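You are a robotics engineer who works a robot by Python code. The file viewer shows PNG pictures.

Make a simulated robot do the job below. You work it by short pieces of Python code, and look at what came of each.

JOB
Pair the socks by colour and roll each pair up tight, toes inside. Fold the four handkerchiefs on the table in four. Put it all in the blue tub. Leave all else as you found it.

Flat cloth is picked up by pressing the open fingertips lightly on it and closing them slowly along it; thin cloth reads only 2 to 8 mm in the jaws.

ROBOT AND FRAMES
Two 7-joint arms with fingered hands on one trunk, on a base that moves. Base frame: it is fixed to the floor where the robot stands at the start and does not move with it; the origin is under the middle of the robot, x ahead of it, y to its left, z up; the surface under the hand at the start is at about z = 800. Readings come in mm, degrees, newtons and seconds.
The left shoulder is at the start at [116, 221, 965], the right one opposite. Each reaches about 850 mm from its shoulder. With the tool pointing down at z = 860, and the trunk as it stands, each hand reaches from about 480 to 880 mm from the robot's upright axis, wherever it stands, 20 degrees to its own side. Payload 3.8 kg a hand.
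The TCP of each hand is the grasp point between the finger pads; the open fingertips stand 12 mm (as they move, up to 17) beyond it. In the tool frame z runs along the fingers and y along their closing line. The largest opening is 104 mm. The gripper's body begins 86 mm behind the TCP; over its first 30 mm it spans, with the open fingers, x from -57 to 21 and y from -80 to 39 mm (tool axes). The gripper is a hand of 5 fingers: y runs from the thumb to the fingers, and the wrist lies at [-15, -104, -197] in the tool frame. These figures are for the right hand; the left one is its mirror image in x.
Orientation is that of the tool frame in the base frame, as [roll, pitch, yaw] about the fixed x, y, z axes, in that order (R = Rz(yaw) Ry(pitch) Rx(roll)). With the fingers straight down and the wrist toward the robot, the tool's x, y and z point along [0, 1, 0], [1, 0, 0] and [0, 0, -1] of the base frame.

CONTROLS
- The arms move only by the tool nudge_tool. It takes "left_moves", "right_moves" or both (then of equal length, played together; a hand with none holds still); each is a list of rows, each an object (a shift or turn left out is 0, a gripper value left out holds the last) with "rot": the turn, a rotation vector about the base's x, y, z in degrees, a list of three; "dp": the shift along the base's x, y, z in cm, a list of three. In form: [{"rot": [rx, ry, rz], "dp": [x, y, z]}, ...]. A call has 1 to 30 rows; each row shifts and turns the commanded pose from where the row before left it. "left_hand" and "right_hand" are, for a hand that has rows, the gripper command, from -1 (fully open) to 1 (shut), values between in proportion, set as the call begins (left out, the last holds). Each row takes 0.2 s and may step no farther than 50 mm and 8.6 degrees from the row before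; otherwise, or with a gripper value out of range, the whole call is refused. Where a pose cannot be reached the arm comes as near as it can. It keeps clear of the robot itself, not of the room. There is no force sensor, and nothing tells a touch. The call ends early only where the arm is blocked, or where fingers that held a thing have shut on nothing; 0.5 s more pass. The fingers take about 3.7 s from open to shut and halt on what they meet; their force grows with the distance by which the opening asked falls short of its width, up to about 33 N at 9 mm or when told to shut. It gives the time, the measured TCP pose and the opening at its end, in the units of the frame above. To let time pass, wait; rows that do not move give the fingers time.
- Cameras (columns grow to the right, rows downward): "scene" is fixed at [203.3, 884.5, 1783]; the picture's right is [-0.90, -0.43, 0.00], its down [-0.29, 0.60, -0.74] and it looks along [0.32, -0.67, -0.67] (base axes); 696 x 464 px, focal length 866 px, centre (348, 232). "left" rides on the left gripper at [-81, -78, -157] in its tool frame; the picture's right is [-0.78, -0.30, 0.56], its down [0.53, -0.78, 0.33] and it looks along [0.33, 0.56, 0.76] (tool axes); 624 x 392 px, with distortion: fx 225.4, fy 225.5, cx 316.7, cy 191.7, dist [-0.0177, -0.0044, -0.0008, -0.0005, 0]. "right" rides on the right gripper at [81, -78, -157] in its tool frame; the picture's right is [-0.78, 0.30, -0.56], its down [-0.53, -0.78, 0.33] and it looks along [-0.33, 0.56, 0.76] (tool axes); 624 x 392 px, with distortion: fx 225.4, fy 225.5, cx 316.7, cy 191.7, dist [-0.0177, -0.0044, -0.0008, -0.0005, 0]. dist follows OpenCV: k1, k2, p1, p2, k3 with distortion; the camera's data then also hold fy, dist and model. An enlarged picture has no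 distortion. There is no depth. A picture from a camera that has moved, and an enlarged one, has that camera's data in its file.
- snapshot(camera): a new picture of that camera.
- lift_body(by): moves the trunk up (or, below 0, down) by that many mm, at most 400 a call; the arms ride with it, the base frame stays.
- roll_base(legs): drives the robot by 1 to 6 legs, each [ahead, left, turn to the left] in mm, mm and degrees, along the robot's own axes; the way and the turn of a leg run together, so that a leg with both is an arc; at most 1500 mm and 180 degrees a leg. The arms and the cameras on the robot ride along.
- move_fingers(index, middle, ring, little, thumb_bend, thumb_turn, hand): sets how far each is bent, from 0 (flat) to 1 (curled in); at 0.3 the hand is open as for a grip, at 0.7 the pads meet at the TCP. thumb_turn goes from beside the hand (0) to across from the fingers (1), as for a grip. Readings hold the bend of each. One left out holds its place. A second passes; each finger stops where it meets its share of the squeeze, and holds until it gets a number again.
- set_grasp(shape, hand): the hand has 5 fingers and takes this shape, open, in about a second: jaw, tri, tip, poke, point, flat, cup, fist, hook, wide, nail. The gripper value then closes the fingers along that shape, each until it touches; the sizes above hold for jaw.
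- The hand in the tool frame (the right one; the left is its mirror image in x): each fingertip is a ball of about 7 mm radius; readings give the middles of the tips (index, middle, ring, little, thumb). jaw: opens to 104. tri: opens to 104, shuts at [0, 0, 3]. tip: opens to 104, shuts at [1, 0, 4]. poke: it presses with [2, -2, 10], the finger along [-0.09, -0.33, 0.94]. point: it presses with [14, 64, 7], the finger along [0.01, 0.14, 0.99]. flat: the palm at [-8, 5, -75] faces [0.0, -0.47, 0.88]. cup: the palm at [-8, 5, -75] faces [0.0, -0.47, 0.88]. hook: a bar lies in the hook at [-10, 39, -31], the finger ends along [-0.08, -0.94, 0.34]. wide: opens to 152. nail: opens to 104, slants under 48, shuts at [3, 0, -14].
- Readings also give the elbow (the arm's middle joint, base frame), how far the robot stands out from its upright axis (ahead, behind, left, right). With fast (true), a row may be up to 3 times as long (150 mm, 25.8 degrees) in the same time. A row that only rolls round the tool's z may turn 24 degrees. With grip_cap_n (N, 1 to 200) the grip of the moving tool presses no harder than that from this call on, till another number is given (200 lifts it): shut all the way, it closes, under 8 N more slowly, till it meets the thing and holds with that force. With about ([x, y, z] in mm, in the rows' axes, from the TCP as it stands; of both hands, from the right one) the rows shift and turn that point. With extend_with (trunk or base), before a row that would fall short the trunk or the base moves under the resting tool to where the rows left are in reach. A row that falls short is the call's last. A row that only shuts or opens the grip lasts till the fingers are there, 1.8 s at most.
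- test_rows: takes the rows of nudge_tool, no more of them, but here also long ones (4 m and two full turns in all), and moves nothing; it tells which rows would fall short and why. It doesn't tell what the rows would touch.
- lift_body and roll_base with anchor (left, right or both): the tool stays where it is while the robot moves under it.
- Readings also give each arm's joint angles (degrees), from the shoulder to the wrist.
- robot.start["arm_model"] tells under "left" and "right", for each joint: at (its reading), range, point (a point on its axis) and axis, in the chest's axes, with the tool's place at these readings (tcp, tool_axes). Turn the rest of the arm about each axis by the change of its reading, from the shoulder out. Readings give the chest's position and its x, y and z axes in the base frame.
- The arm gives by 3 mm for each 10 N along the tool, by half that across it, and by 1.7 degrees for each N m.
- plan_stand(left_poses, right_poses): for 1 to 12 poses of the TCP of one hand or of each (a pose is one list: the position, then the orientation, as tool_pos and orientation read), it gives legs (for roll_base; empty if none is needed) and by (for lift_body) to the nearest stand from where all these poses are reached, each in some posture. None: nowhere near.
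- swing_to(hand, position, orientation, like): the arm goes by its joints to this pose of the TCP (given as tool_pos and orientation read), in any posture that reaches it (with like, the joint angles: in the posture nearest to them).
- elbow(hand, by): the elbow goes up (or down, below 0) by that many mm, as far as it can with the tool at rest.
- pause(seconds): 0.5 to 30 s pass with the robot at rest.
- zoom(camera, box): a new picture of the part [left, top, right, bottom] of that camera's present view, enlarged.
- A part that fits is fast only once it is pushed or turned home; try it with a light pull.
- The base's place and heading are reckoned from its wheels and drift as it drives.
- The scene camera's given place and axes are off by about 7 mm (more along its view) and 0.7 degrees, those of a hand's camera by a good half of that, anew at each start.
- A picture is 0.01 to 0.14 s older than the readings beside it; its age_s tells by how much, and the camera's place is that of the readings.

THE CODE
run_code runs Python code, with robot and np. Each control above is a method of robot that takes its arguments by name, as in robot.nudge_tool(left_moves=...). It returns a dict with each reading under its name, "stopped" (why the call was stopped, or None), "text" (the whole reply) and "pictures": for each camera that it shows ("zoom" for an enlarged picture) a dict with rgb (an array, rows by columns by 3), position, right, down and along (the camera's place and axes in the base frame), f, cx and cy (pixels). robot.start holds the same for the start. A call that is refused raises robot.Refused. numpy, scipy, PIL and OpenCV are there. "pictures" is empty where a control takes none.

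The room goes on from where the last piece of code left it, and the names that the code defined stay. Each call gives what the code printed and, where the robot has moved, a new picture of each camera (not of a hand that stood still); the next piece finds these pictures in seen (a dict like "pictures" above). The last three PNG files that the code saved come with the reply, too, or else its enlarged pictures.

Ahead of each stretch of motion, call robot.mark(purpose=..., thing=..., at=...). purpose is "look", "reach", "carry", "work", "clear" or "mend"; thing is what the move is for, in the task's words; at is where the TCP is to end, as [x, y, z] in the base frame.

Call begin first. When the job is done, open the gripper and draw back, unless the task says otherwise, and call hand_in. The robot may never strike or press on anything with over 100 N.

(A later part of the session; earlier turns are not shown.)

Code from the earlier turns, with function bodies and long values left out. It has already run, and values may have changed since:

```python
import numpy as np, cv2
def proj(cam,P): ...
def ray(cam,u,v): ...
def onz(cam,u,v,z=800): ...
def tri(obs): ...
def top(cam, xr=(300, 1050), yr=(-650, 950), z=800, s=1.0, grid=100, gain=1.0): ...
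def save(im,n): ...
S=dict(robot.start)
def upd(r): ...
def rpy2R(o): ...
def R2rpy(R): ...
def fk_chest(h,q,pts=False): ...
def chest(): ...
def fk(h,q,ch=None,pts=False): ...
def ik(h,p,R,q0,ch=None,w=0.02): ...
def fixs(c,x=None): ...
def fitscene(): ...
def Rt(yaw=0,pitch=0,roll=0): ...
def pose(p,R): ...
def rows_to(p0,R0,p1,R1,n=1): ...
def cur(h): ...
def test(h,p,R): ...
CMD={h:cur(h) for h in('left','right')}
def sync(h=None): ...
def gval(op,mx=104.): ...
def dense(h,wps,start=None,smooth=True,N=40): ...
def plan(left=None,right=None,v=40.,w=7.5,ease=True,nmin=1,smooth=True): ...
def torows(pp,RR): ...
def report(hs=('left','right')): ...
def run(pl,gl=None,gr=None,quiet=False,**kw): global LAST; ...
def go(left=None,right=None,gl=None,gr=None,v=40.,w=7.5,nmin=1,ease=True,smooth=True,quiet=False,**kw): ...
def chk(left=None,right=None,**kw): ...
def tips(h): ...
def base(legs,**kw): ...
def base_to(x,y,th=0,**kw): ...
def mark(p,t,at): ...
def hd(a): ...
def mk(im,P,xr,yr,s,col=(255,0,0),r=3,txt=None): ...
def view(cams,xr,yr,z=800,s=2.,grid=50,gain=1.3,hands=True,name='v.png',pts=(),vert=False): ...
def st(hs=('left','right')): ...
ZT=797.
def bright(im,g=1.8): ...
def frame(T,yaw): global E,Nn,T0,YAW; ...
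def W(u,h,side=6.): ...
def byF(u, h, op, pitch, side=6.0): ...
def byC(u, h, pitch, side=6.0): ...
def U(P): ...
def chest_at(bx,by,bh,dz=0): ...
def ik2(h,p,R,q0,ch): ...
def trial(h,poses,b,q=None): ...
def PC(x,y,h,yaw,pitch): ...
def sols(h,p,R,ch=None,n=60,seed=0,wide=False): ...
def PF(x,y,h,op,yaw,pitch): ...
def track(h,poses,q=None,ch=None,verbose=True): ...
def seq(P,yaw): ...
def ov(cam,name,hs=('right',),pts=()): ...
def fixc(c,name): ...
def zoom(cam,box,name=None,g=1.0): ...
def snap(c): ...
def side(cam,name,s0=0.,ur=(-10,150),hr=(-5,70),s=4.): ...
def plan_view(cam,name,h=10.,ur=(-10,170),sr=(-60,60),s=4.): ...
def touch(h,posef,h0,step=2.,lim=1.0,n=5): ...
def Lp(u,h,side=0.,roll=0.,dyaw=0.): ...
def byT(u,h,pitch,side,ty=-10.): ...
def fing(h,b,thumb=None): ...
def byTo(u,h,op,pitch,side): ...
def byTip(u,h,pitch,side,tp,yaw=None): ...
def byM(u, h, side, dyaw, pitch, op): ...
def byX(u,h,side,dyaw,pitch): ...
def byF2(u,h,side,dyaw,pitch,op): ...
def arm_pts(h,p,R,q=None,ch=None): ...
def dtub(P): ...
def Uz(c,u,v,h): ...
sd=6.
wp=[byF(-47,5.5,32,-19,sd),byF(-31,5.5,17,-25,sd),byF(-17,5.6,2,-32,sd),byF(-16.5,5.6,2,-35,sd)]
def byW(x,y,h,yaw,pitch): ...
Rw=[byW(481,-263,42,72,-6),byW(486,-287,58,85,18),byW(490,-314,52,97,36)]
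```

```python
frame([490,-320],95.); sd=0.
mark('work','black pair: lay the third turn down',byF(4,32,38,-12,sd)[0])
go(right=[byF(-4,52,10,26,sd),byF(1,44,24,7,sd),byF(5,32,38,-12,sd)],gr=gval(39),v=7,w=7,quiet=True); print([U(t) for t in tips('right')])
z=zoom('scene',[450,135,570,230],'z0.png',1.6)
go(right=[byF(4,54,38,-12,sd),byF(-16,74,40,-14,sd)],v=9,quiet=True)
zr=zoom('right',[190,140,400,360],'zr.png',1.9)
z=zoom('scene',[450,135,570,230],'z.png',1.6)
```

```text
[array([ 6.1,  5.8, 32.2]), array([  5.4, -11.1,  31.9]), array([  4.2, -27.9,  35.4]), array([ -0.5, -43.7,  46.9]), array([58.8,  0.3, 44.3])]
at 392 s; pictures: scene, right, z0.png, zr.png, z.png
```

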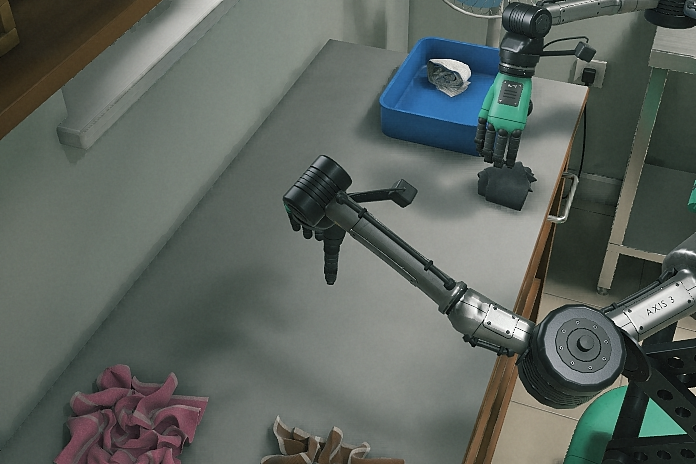

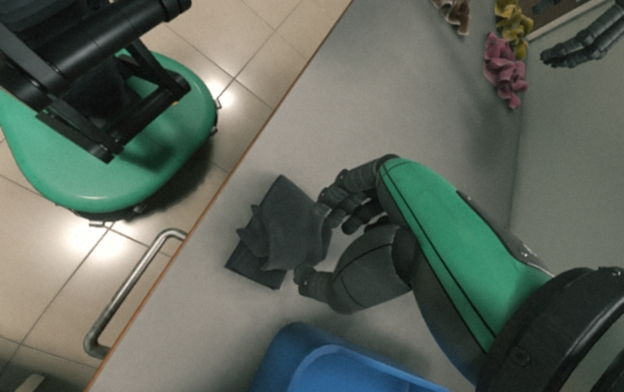

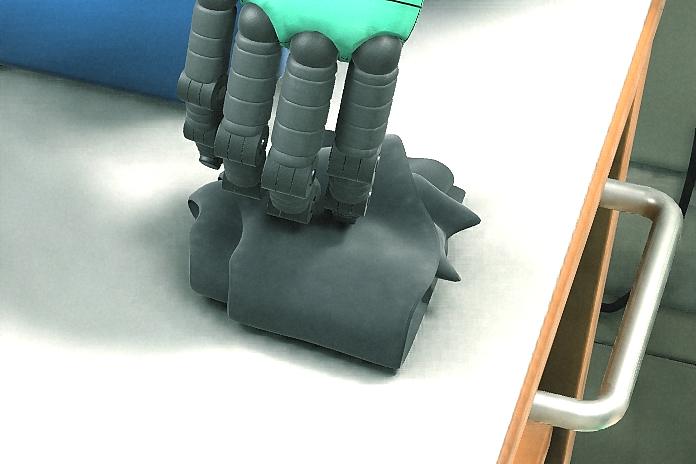

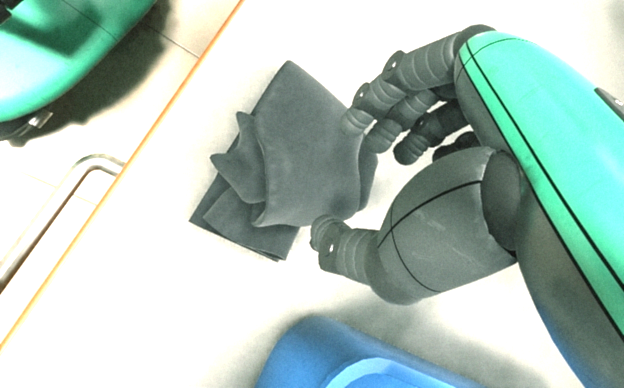

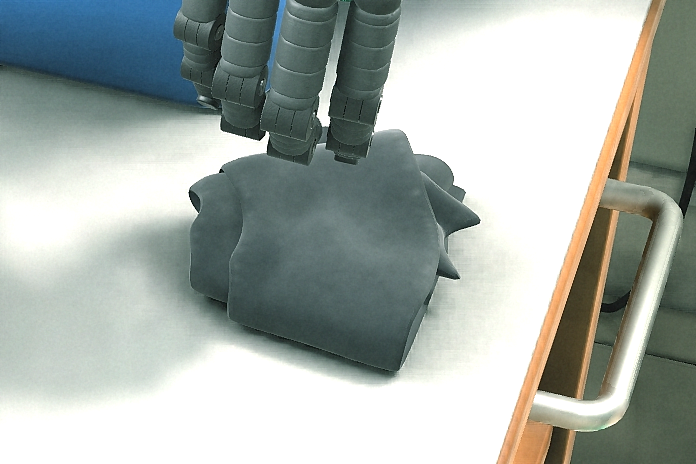

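```python
xr,yr=(420,570),(-420,-250)
a=top(zr,xr,yr,803,3.5,20,1.9); b=top(zr,xr,yr,835,3.5,20,1.9)
save(np.concatenate([a,b],1),'v.png')
for pr,ps in [((211,156),(480,220)),((238,112),(459,279)),((289,61),(398,370)),((254,224),(405,132)),((189,222),(465,193))]:
    P,e=tri([(zr,*pr),({**z,'position':z['position']+np.array([-5,-1,0])},*ps)]); print(pr,np.round(P),np.round(e,1))
```

```text
(211, 156) [ 440. -354.  815.] [0.1 0.1]
(238, 112) [ 438. -324.  810.] [0.1 0.1]
(289, 61) [ 446. -274.  803.] [1.1 1.1]
(254, 224) [ 477. -372.  831.] [1.2 1.2]
(189, 222) [ 455. -390.  797.] [0.4 0.4]
at 392 s; pictures: v.png
```

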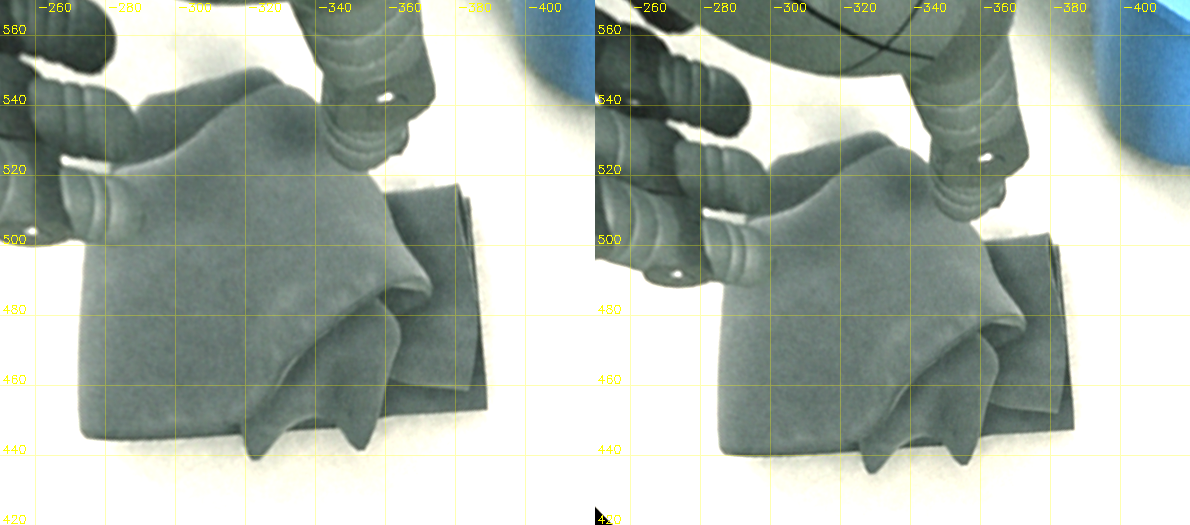

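```python
frame([481,-273],84.); sd=0.
mark('reach','black roll',byF(-12,5.5,104,-10.5,sd)[0])
go(right=[byF(-6,70,80,-10,sd),byF(-6,45,102,-6,sd)],gr=-1.0,nmin=9,quiet=True); print([U(t) for t in tips('right')],S['right_opening'])
go(right=[byF(-9,24,104,-5,sd),byF(-13,6,104,-10.5,sd)],v=10,quiet=True); print([U(t) for t in tips('right')]); st(('right',))
zr=zoom('right',[170,140,400,360],'zr.png',1.9)
z=zoom('scene',[450,135,570,230],'z.png',1.6)
```

```text
[array([-2.4,  6.4, 45.4]), array([ -5.2, -10.4,  44.1]), array([ -6.9, -27.6,  46.9]), array([ -3.7, -43.6,  66.5]), array([111.8,  -0.2,  58.3])] 97.8
[array([-9.1,  5.7,  7.4]), array([-11.7, -11.1,   6. ]), array([-13.7, -28.3,   8.8]), array([-12. , -44.2,  28.7]), array([103.9,  -0.8,  28.7])]
right cmd z 817.7 err [ 0.6 -1.7 -0.1] rot [ 0.2 -0.1  0. ] tipz [804.4 803.  805.8 825.7 825.7] open 97.8 [0.31, 0.3, 0.3, 0.32, 0.34, 0.97]
at 396 s; pictures: scene, right, zr.png, z.png
```

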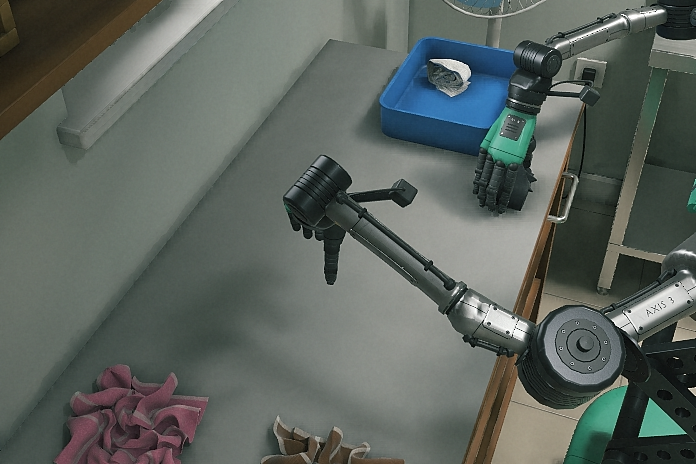

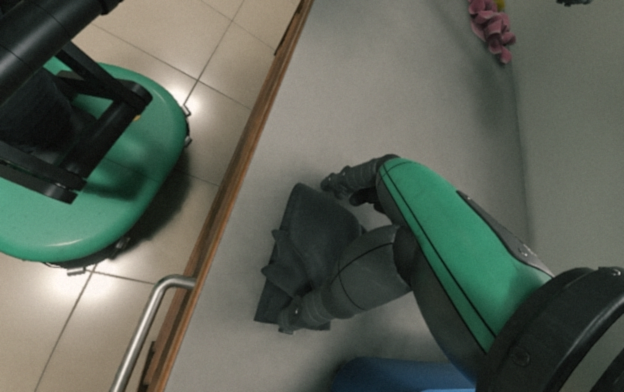

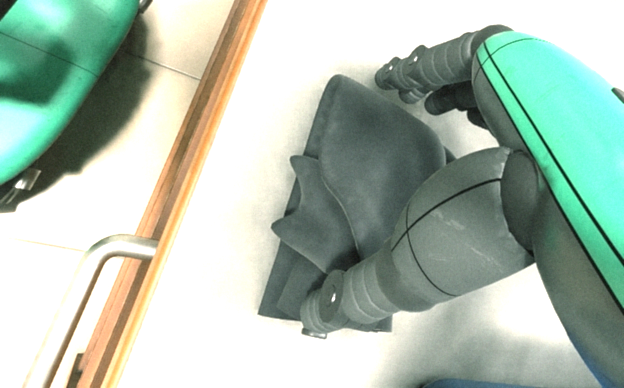

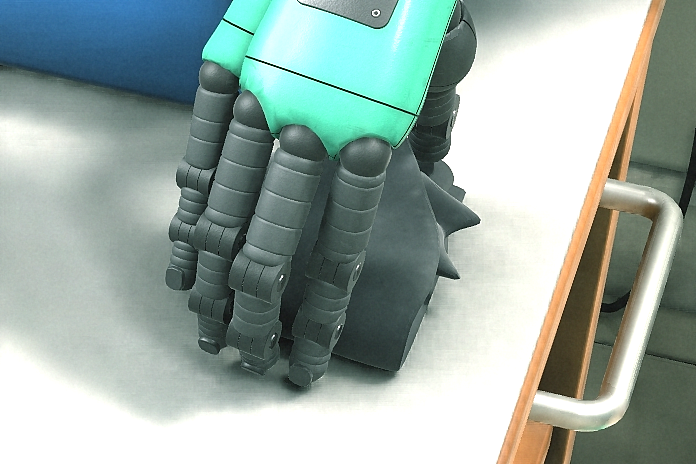

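```python
mark('work','black roll: tighten',byF(-5,6,52,-14,sd)[0])
go(right=[byF(-9,6,76,-11.5,sd),byF(-5,6,52,-14.5,sd)],gr=gval(54),nmin=8,ease=False,quiet=True); print([U(t) for t in tips('right')]); st(('right',))
zr=zoom('right',[190,150,390,340],'zr.png',1.9)
z=zoom('scene',[450,135,570,230],'z.png',1.6)
```

```text
[array([17. ,  5.5, 12. ]), array([ 16.9, -11.5,  11.7]), array([ 17.7, -27.9,  15. ]), array([ 14.4, -43.1,  26.2]), array([43.2,  1.1, 21.6])]
right cmd z 815.1 err [-0.1 -1.9 -0.3] rot [-0.3  0.2 -0.2] tipz [809.  808.7 812.  823.2 818.6] open 19.6 [0.68, 0.66, 0.68, 0.69, 0.61, 1.0]
at 398 s; pictures: scene, right, zr.png, z.png
```

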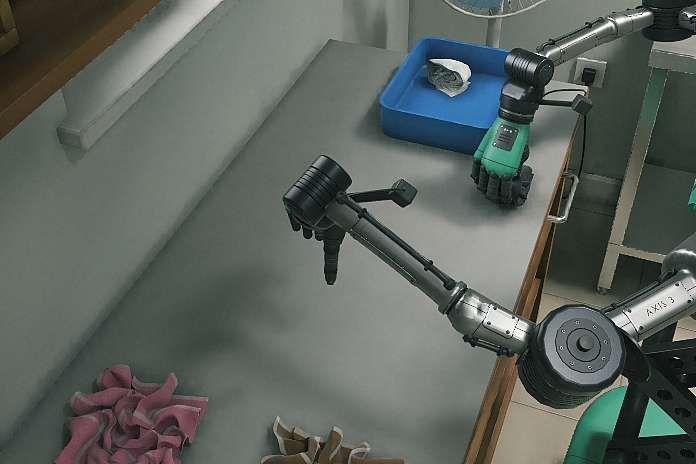

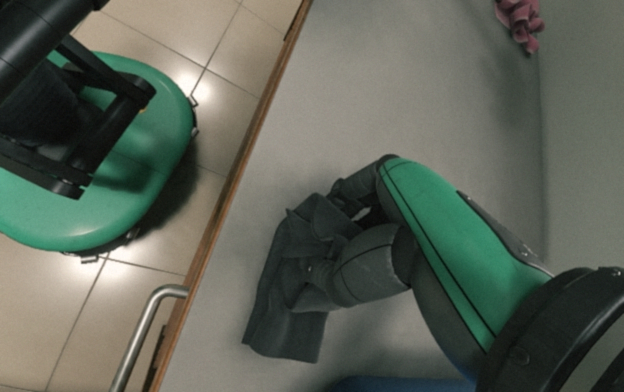

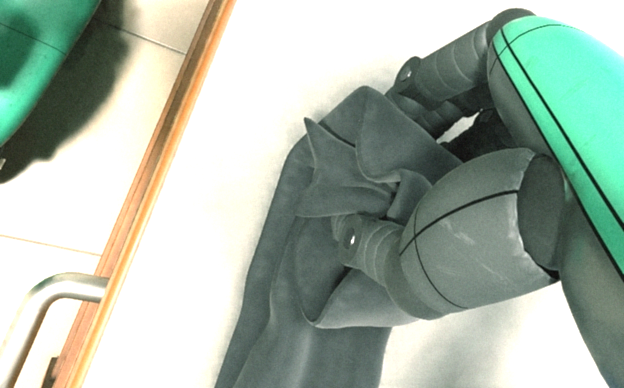

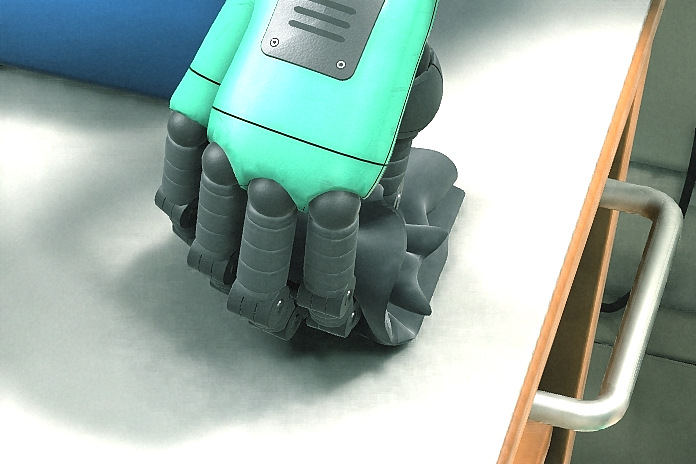

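```python
zr=zoom('right',[235,190,375,370],'zr.png',2.0)
xr,yr=(420,560),(-410,-250)
a=top(zr,xr,yr,815,4,20,1.9)
for T in tips('right'): mk(a,T,xr,yr,4,r=28)
save(a,'v.png')
cl=snap('left'); uv=proj(cl,np.array([480,-320,815.])); print(uv)
zl=zoom('left',[uv[0]-50,uv[1]-32,uv[0]+50,uv[1]+32],'zl.png',1.8)
```

```text
[468.60292011 -13.5485138 ]
Traceback (most recent call last):
  File "code138", line 7, in <module>
    zl=zoom('left',[uv[0]-50,uv[1]-32,uv[0]+50,uv[1]+32],'zl.png',1.8)
  File "code63", line 8, in zoom
    r=robot.zoom(camera=cam,box=[int(b) for b in box]); p=r['pictures']['zoom']
Refused: -45 is not a number from 0 to 392
at 398 s; pictures: zr.png, v.png
```

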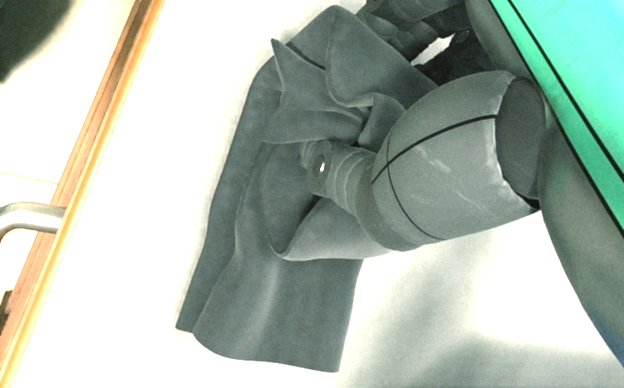

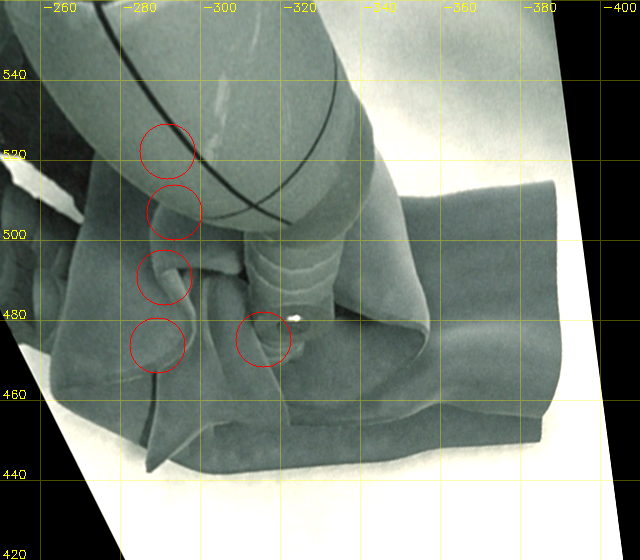

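```python
mark('work','black pair: last turn',byW(482,-358,54,90,36)[0])
go(right=[byF(28,6.5,6,-30,sd)],gr=gval(4),nmin=5,ease=False,quiet=True); print([U(t) for t in tips('right')],S['right_opening'])
Rw=[byW(478,-316,46,85,-6),byW(480,-336,62,88,18),byW(482,-360,56,90,36)]
if chk(None,Rw): go(right=Rw,v=10,w=7,quiet=True)
st(('right',)); report(('right',))
zr=zoom('right',[190,160,400,360],'zr.png',1.9)
z=zoom('scene',[455,120,575,215],'z.png',1.6)
```

```text
[array([33.4,  5.9,  9.3]), array([ 32.6, -10.3,   9.3]), array([ 36.3, -27.6,  14.1]), array([ 28.9, -43.4,  25.2]), array([45. , -0.5, 18.3])] 1.4
10 rows: every row is in reach
right fingertips at the last pose, as now bent (base frame): [[476.0, -357.0, 856.0], [493.0, -358.0, 855.0], [510.0, -363.0, 855.0], [525.0, -369.0, 866.0], [482.0, -371.0, 848.0]]
right cmd z 856.2 err [ 0.1 -1.7 -0. ] rot [-0.1 -0.2  0.1] tipz [855.4 855.9 855.2 867.  846.7] open 0.0 [0.69, 0.7, 0.71, 0.72, 0.68, 1.0]
right: tcp [ 482.1 -364.1  856.2] err [ 0.1 -1.7 -0. ] rot [-0.1 -0.2  0.1] open 0.0 elbow [ 205. -707. 1012.] q [ 54  67 -58 102 146 -58 -89]
at 403 s; pictures: scene, right, zr.png, z.png
```

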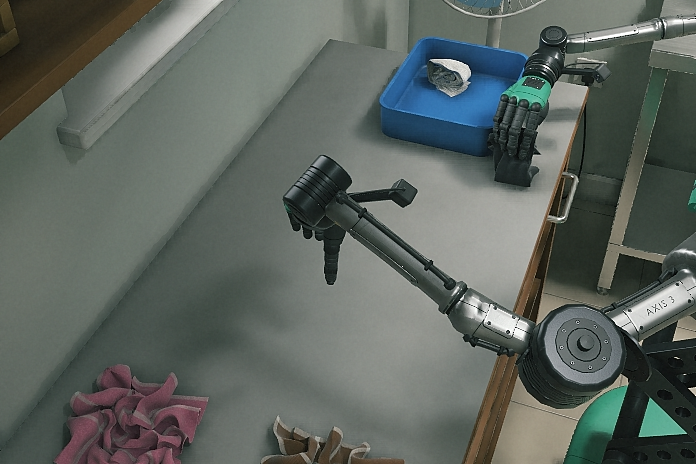

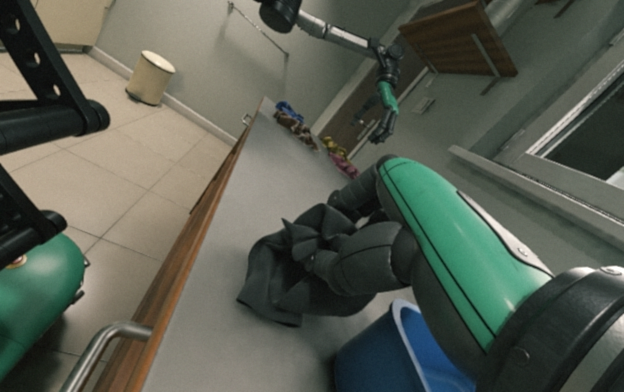

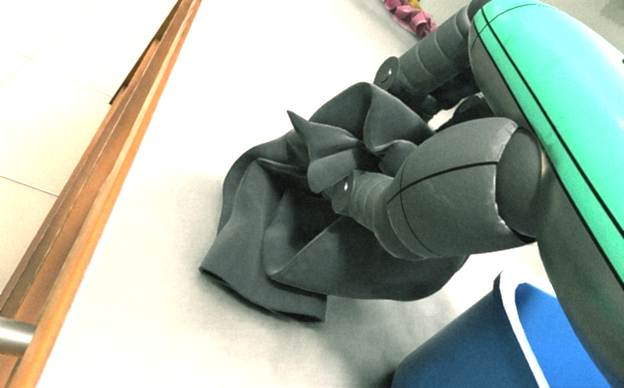

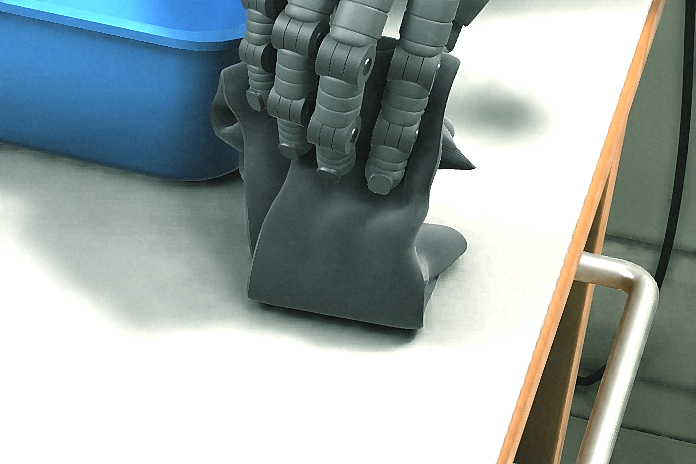

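```python
Rw=[byW(480,-349,55,86,44),byW(479,-352,45,86,44),byW(478,-368,43,86,44)]
q=None
for p,R in Rw:
    q,e,P=arm_pts('right',p,R,q)
    seg=[P[3]+(P[5]-P[3])*t for t in np.linspace(0,1,11)]+[P[6]+(p+R@[-15,-30,-100]-P[6])*t for t in np.linspace(0,1,6)]
    print(round(e),np.round(q),'wrist',np.round(P[5]),'dtub',round(min(dtub(s) for s in seg)))
Rw=[byW(479,-349,55,80,44),byW(478,-352,45,80,44),byW(476,-368,43,80,44)]
q=None
for p,R in Rw:
    q,e,P=arm_pts('right',p,R,q)
    seg=[P[3]+(P[5]-P[3])*t for t in np.linspace(0,1,11)]+[P[6]+(p+R@[-15,-30,-100]-P[6])*t for t in np.linspace(0,1,6)]
    print(round(e),np.round(q),'wrist',np.round(P[5]),'dtub',round(min(dtub(s) for s in seg)))
chk(None,Rw)
```

```text
0 [ 22.  49. -18. 103. 128. -66. -80.] wrist [ 480. -564.  924.] dtub 69
0 [ 19.  40. -10. 102. 119. -73. -77.] wrist [ 479. -567.  914.] dtub 65
0 [ 17.  38.  -6. 100. 117. -78. -77.] wrist [ 478. -583.  912.] dtub 64
0 [ 17.  53. -18. 108. 130. -57. -80.] wrist [ 456. -563.  924.] dtub 78
0 [ 13.  42.  -8. 107. 119. -65. -76.] wrist [ 455. -566.  914.] dtub 74
0 [ 11.  38.  -2. 106. 115. -72. -75.] wrist [ 453. -582.  912.] dtub 75
4 rows: every row is in reach
right fingertips at the last pose, as now bent (base frame): [[470.0, -364.0, 842.0], [488.0, -369.0, 842.0], [503.0, -377.0, 842.0], [516.0, -387.0, 852.0], [474.0, -379.0, 832.0]]
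at 403 s; pictures: scene
```

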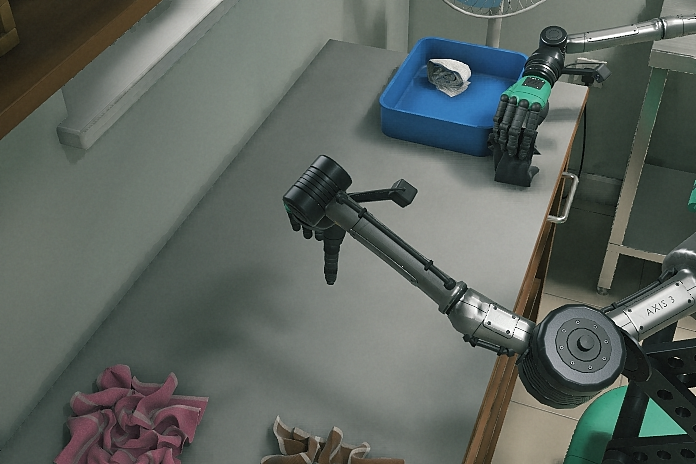

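```python
Rw=[byW(480,-352,53,85,42),byW(479,-356,45,85,42),byW(478,-370,44,85,42)]
go(right=Rw,v=7,quiet=True); st(('right',))
zr=zoom('right',[190,160,400,360],'zr.png',1.9)
z=zoom('scene',[455,120,575,215],'z.png',1.6)
```

```text
right cmd z 844.0 err [-0.4 -1.3 -1. ] rot [-0.1  0.1  0.2] tipz [843.  843.2 842.  852.9 832.7] open 0.0 [0.69, 0.7, 0.71, 0.72, 0.68, 1.0]
at 404 s; pictures: scene, right, zr.png, z.png
```

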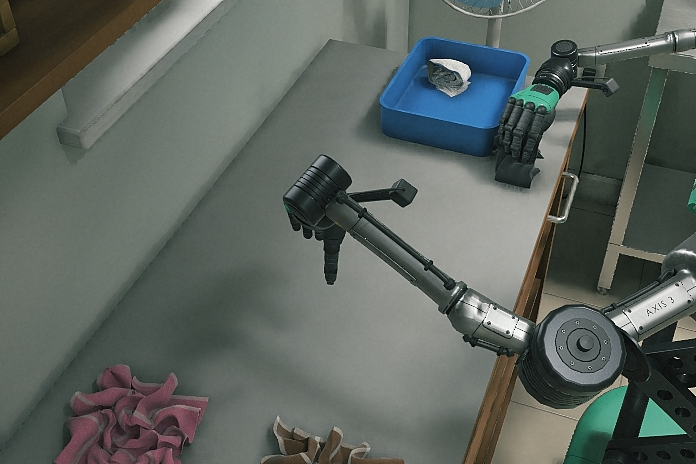

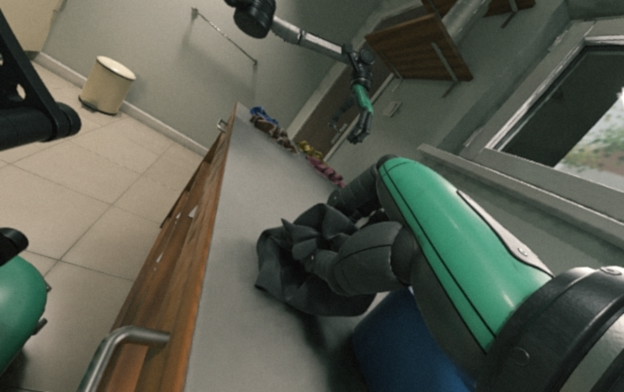

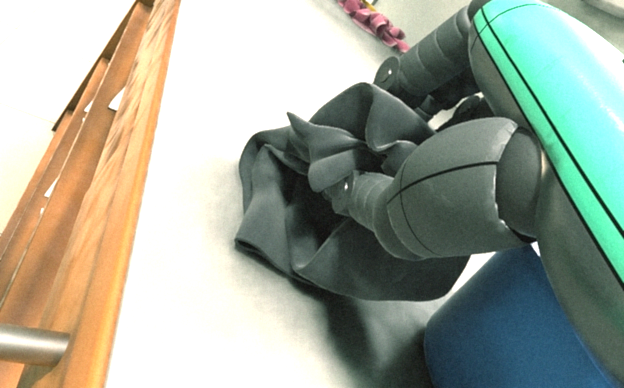

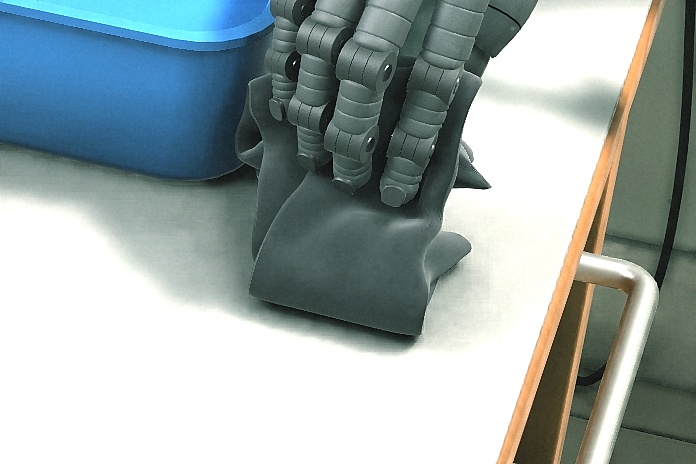

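```python
mark('work','black pair: lay the last turn on the cuffs',byW(478,-372,38,86,-10)[0])
go(right=[byW(479,-358,57,85,42),byW(481,-336,56,85,42),byW(481,-336,44,85,42),byW(480,-352,41,85,42)],v=9,quiet=True); st(('right',))
zr=zoom('right',[190,160,400,360],'zr.png',1.9)
z=zoom('scene',[455,120,575,215],'z.png',1.6)
```

```text
right cmd z 841.0 err [-0.4 -2.  -1.1] rot [-0.1  0.   0.1] tipz [839.9 840.1 838.9 849.9 829.6] open 0.0 [0.69, 0.7, 0.71, 0.72, 0.68, 1.0]
at 407 s; pictures: scene, right, zr.png, z.png
```

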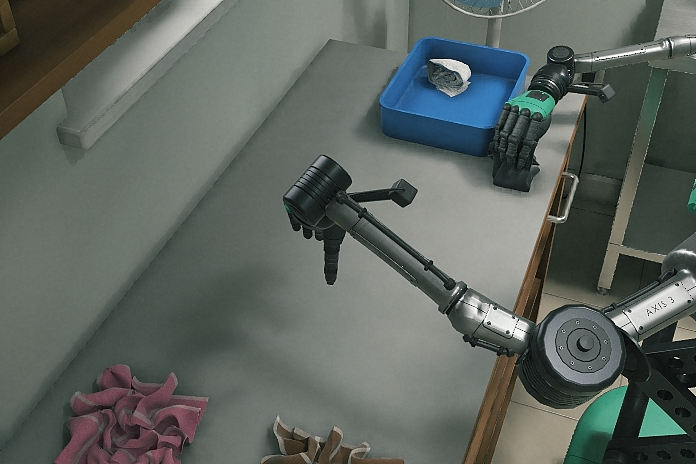

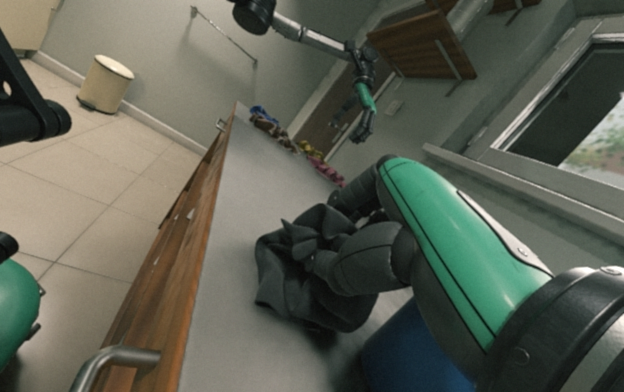

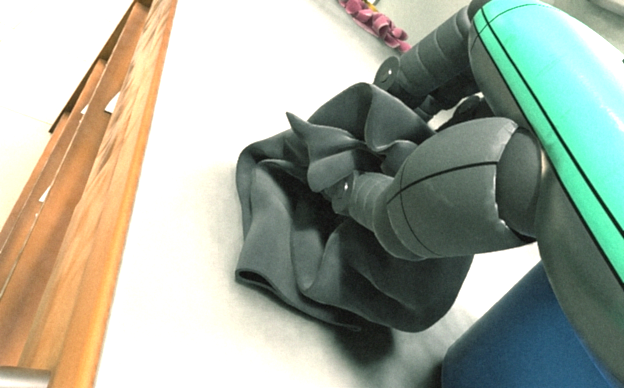

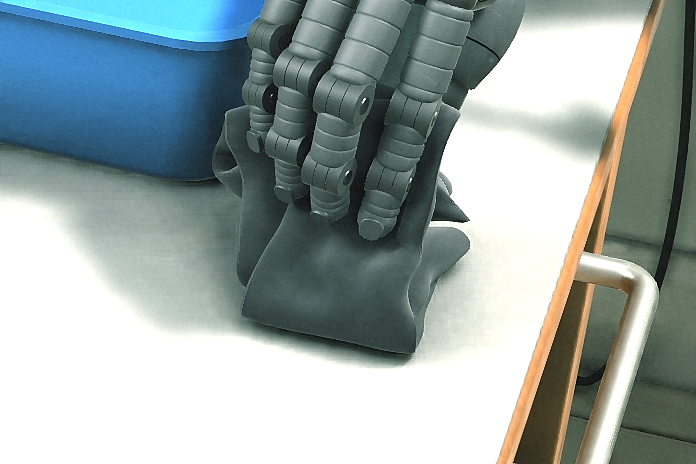

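```python
frame([480,-352],86.); sd=0.
go(right=[byF(3,48,10,28,sd),byF(11,44,24,8,sd),byF(16,34,40,-12,sd)],gr=gval(42),v=7,w=7,quiet=True); print([U(t) for t in tips('right')],S['right_opening'])
z=zoom('scene',[455,120,575,215],'z0.png',1.6)
go(right=[byF(15,56,42,-13,sd)],v=6,quiet=True)
zr=zoom('right',[190,140,400,360],'zr.png',1.9)
z=zoom('scene',[455,120,575,215],'z.png',1.6)
```

```text
[array([16.4,  5.5, 32.8]), array([ 17.2, -10. ,  33. ]), array([ 15.1, -25.8,  36.5]), array([ 11.9, -42.2,  49. ]), array([72.6, -0. , 46.3])] 40.1
at 411 s; pictures: scene, right, z0.png, zr.png, z.png
```

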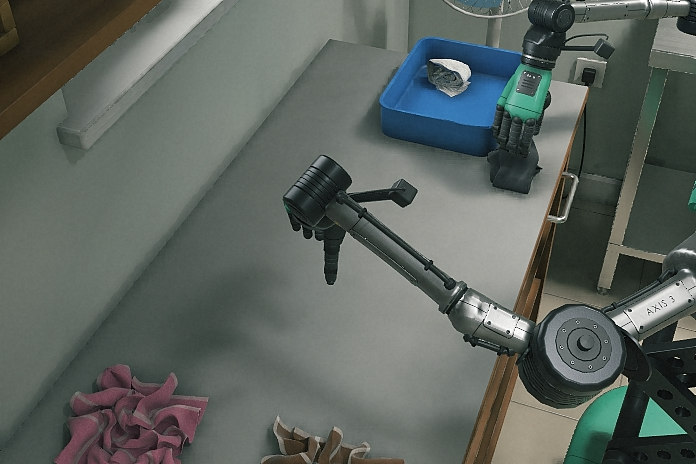

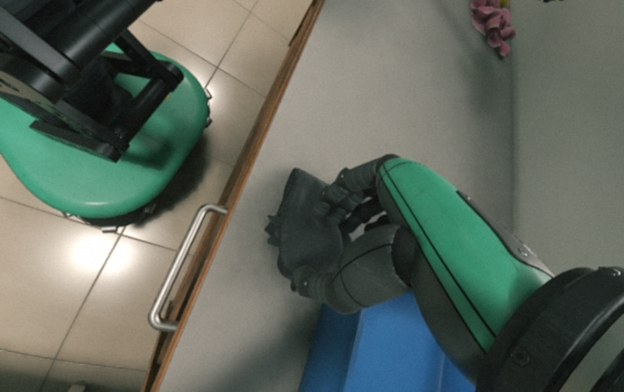

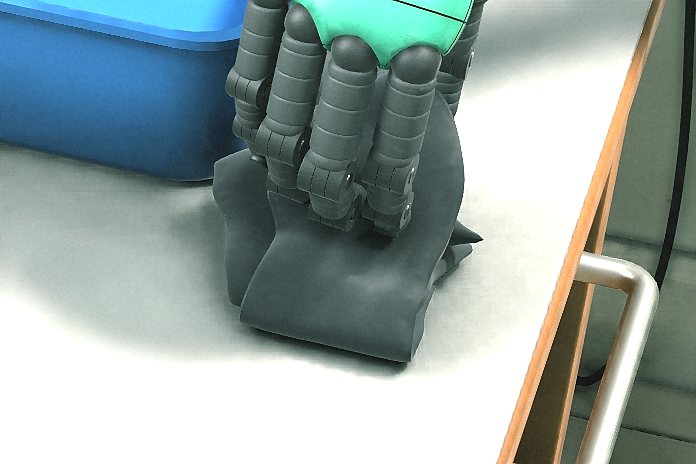

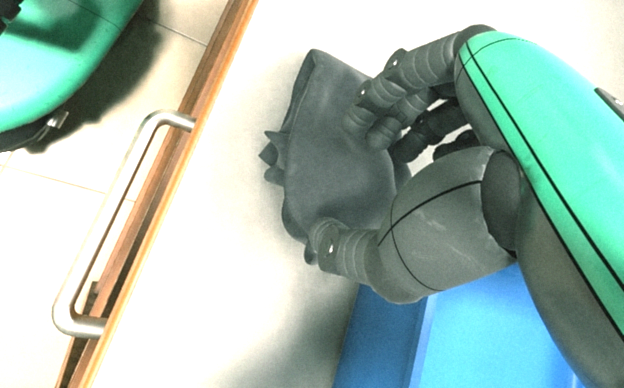

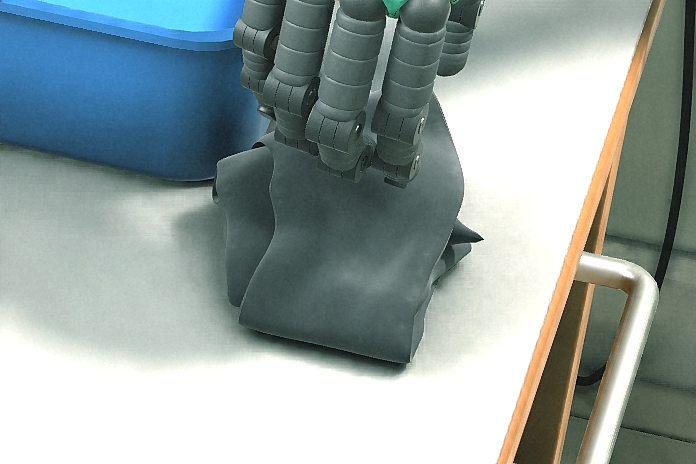

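```python
xr,yr=(420,570),(-470,-290)
a=top(zr,xr,yr,803,3.5,20,2.0); b=top(zr,xr,yr,830,3.5,20,2.0)
for im in (a,b):
    for T in tips('right'): mk(im,T,xr,yr,3.5,r=24)
save(np.concatenate([a,b],1),'v.png')
zr2=zoom('right',[250,160,380,310],'zr.png',2.1)
zs={**z,'position':z['position']+np.array([-5,-1,0])}
for pr,ps in [((265,132),(484,239)),((313,49),(410,358)),((259,158),(471,248)),((283,205),(464,185))]:
    P,e=tri([(zr,*pr),(zs,*ps)]); print(pr,np.round(P),np.round(e,1))
```

```text
(265, 132) [ 440. -386.  817.] [0.3 0.3]
(313, 49) [ 447. -322.  806.] [0.8 0.8]
(259, 158) [ 446. -399.  802.] [0.6 0.6]
(283, 205) [ 461. -418.  817.] [5.5 5.5]
at 411 s; pictures: v.png, zr.png
```

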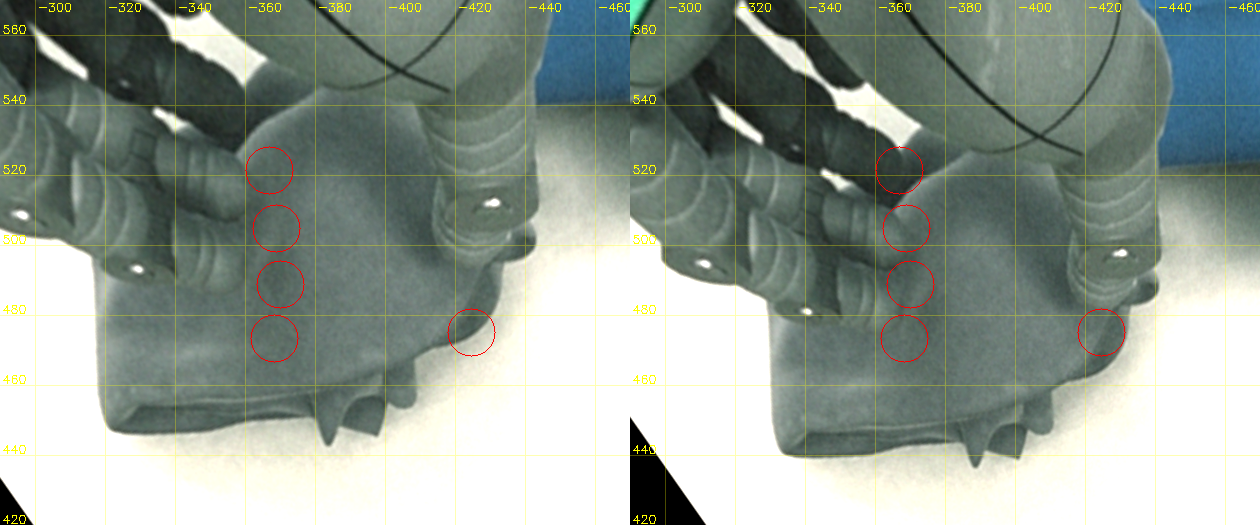

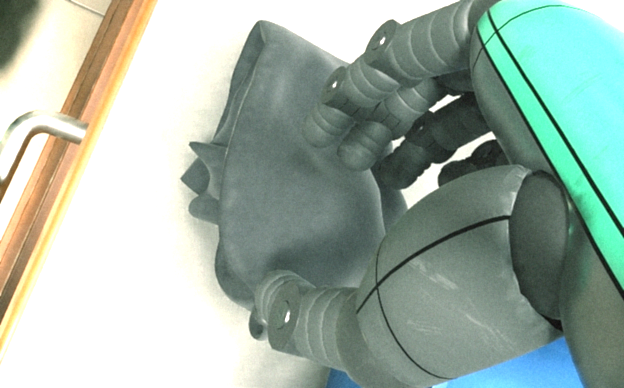

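```python
frame([485,-406],88.); sd=0.
mark('mend','black roll: take the core',byF(-45,24,78,8,sd)[0])
go(right=[byF(-43,54,64,-6,sd),byF(-45,46,78,4,sd)],gr=gval(79),nmin=6,quiet=True); print([U(t) for t in tips('right')],S['right_opening'])
go(right=[byF(-45,25,78,8,sd)],v=10,quiet=True); print([U(t) for t in tips('right')]); st(('right',))
zr=zoom('right',[190,150,400,370],'zr.png',2.0)
z=zoom('scene',[455,120,575,215],'z.png',1.6)
```

```text
[array([-44.4,   6.3,  45.8]), array([-44.4, -10.7,  45.7]), array([-44.1, -27.2,  48.1]), array([-42.6, -41.3,  63.1]), array([49.6, -0.1, 40.1])] 80.8
[array([-44.5,   5.8,  24.8]), array([-44.4, -11.2,  24.7]), array([-43.9, -27.7,  27.1]), array([-41.3, -41.7,  42. ]), array([49. , -0.4, 12.6])]
right cmd z 819.6 err [ 0.  -1.8 -0.7] rot [ 0.   0.1 -0. ] tipz [821.8 821.7 824.1 839.  809.6] open 80.8 [0.4, 0.4, 0.4, 0.41, 0.38, 0.99]
at 414 s; pictures: scene, right, zr.png, z.png
```

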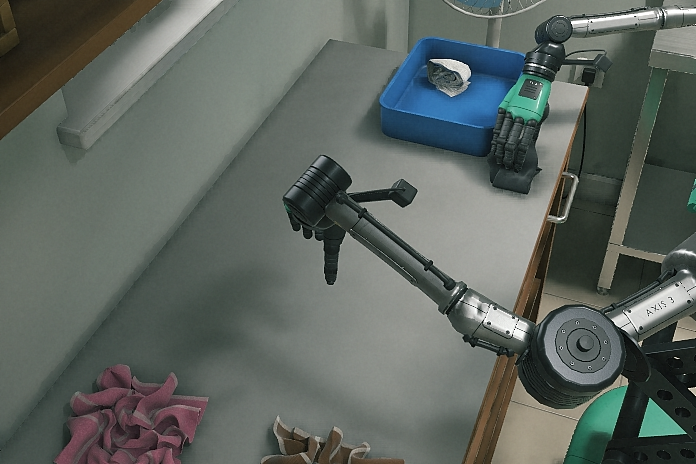

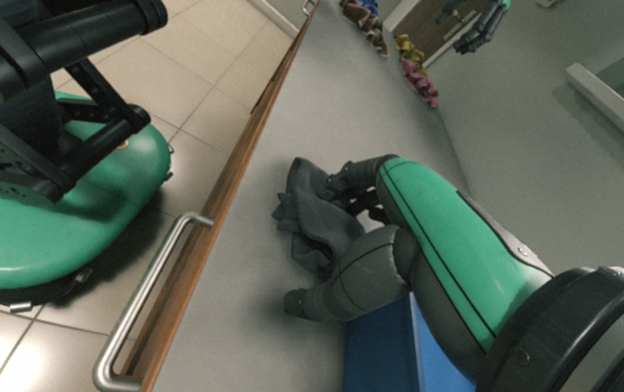

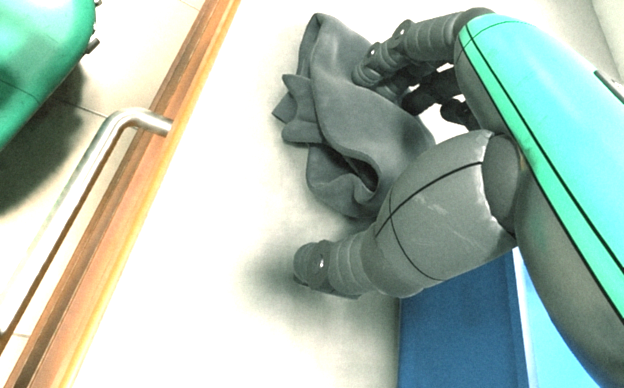

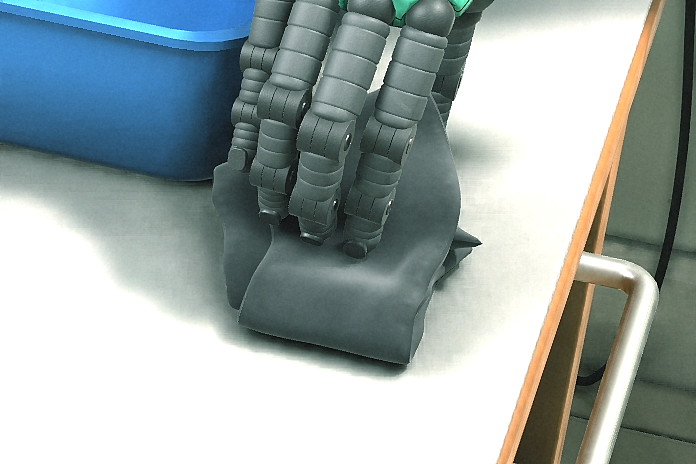

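```python
zr=zoom('right',[255,180,375,300],'zr.png',2.2)
xr,yr=(420,570),(-480,-300)
a=top(zr,xr,yr,812,4,20,2.0)
for T in tips('right'): mk(a,T,xr,yr,4,r=28)
save(a,'v.png')
```

```text
at 414 s; pictures: zr.png, v.png
```

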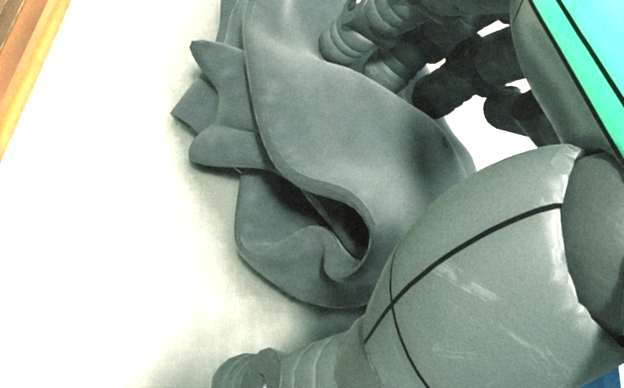

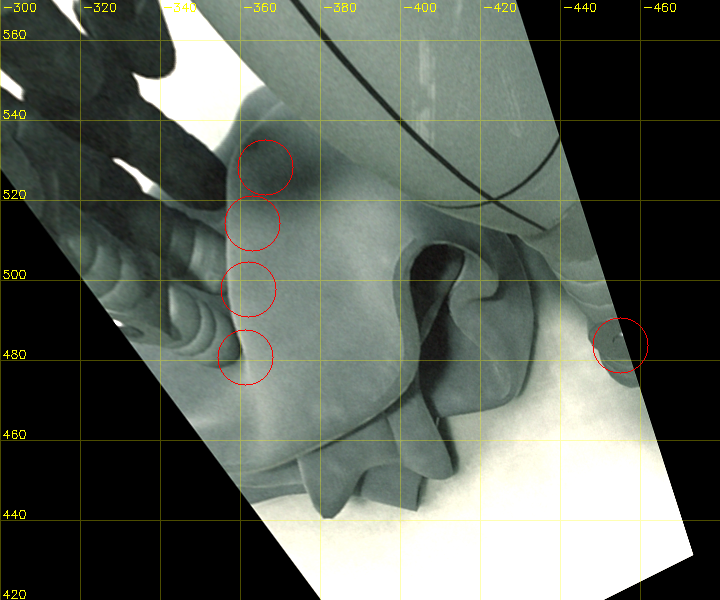

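```python
mark('mend','black roll: bring the core back into the loop',byW(484,-335,30,88,30)[0])
r=upd(robot.move_fingers(index=.6,middle=.6,ring=.6,little=.6,thumb_bend=.6,hand='right')); print([U(t) for t in tips('right')],S['right_opening'],S['right_bend'])
zr=zoom('right',[215,160,385,330],'zr0.png',2.1)
Rw=[byW(485,-392,36,88,16),byW(484,-360,40,88,26),byW(483,-334,36,88,32)]
go(right=Rw,v=12,quiet=True); st(('right',))
zr=zoom('right',[190,150,400,370],'zr.png',2.0)
z=zoom('scene',[450,130,570,225],'z.png',1.6)
```

```text
[array([-17.4,   6.3,  19.6]), array([-19.3, -11.2,  21.3]), array([-17.8, -28.4,  22.6]), array([-31.7, -45.8,  36.2]), array([22.7,  4.6, 15.3])] 27.0 [0.6, 0.59, 0.6, 0.47, 0.6, 0.99]
right cmd z 836.4 err [-0.5 -2.  -0.8] rot [-0.1  0.1  0.1] tipz [841.7 842.5 845.4 862.6 821.5] open 26.6 [0.6, 0.6, 0.6, 0.47, 0.6, 0.99]
at 417 s; pictures: scene, right, zr0.png, zr.png, z.png
```

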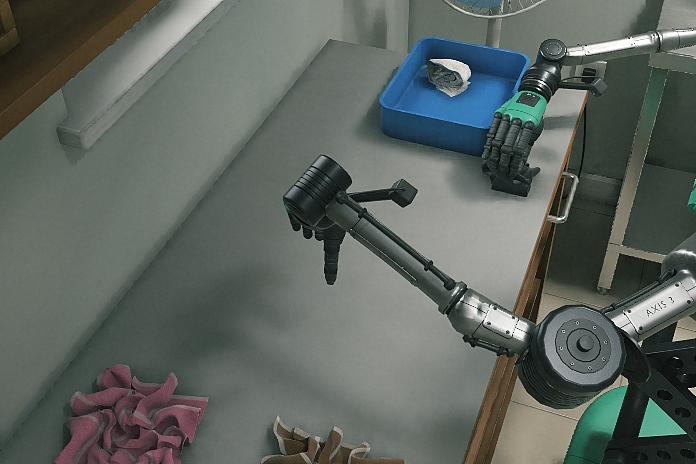

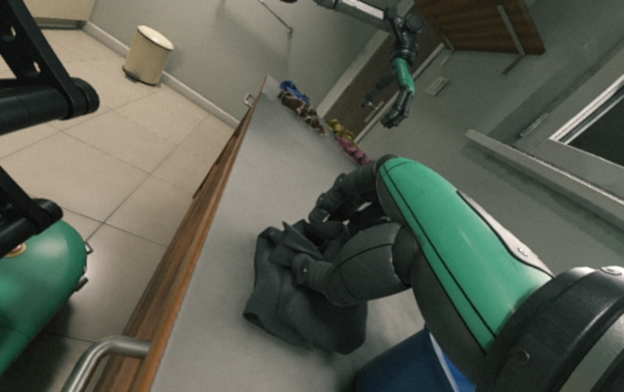

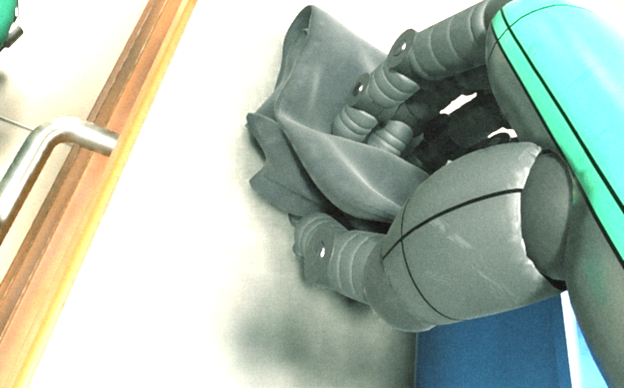

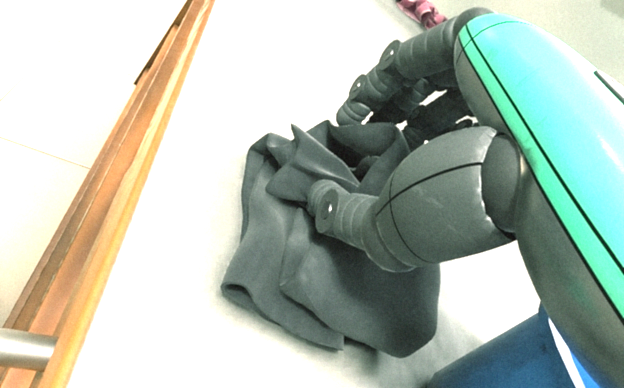

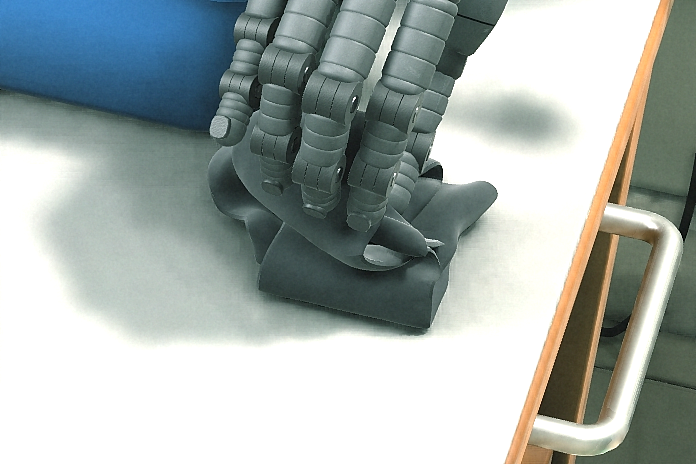

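```python
mark('mend','black roll: let go',byW(482,-345,90,88,0)[0])
go(right=[byW(483,-346,48,88,24),byW(483,-352,74,88,10),byW(483,-345,96,88,-2)],gr=gval(56),v=12,quiet=True); st(('right',))
zr=zoom('right',[200,170,370,350],'zr.png',2.1)
z=zoom('scene',[460,130,570,215],'z.png',1.7)
xr,yr=(420,570),(-450,-280)
save(top(zr,xr,yr,815,4,20,2.1),'v.png')
```

```text
right cmd z 897.0 err [ 0.3 -1.6 -0.5] rot [ 0.1 -0.  -0.1] tipz [891.1 891.4 894.6 907.9 894.8] open 55.8 [0.48, 0.48, 0.49, 0.49, 0.48, 1.0]
at 418 s; pictures: scene, right, zr.png, z.png, v.png
```

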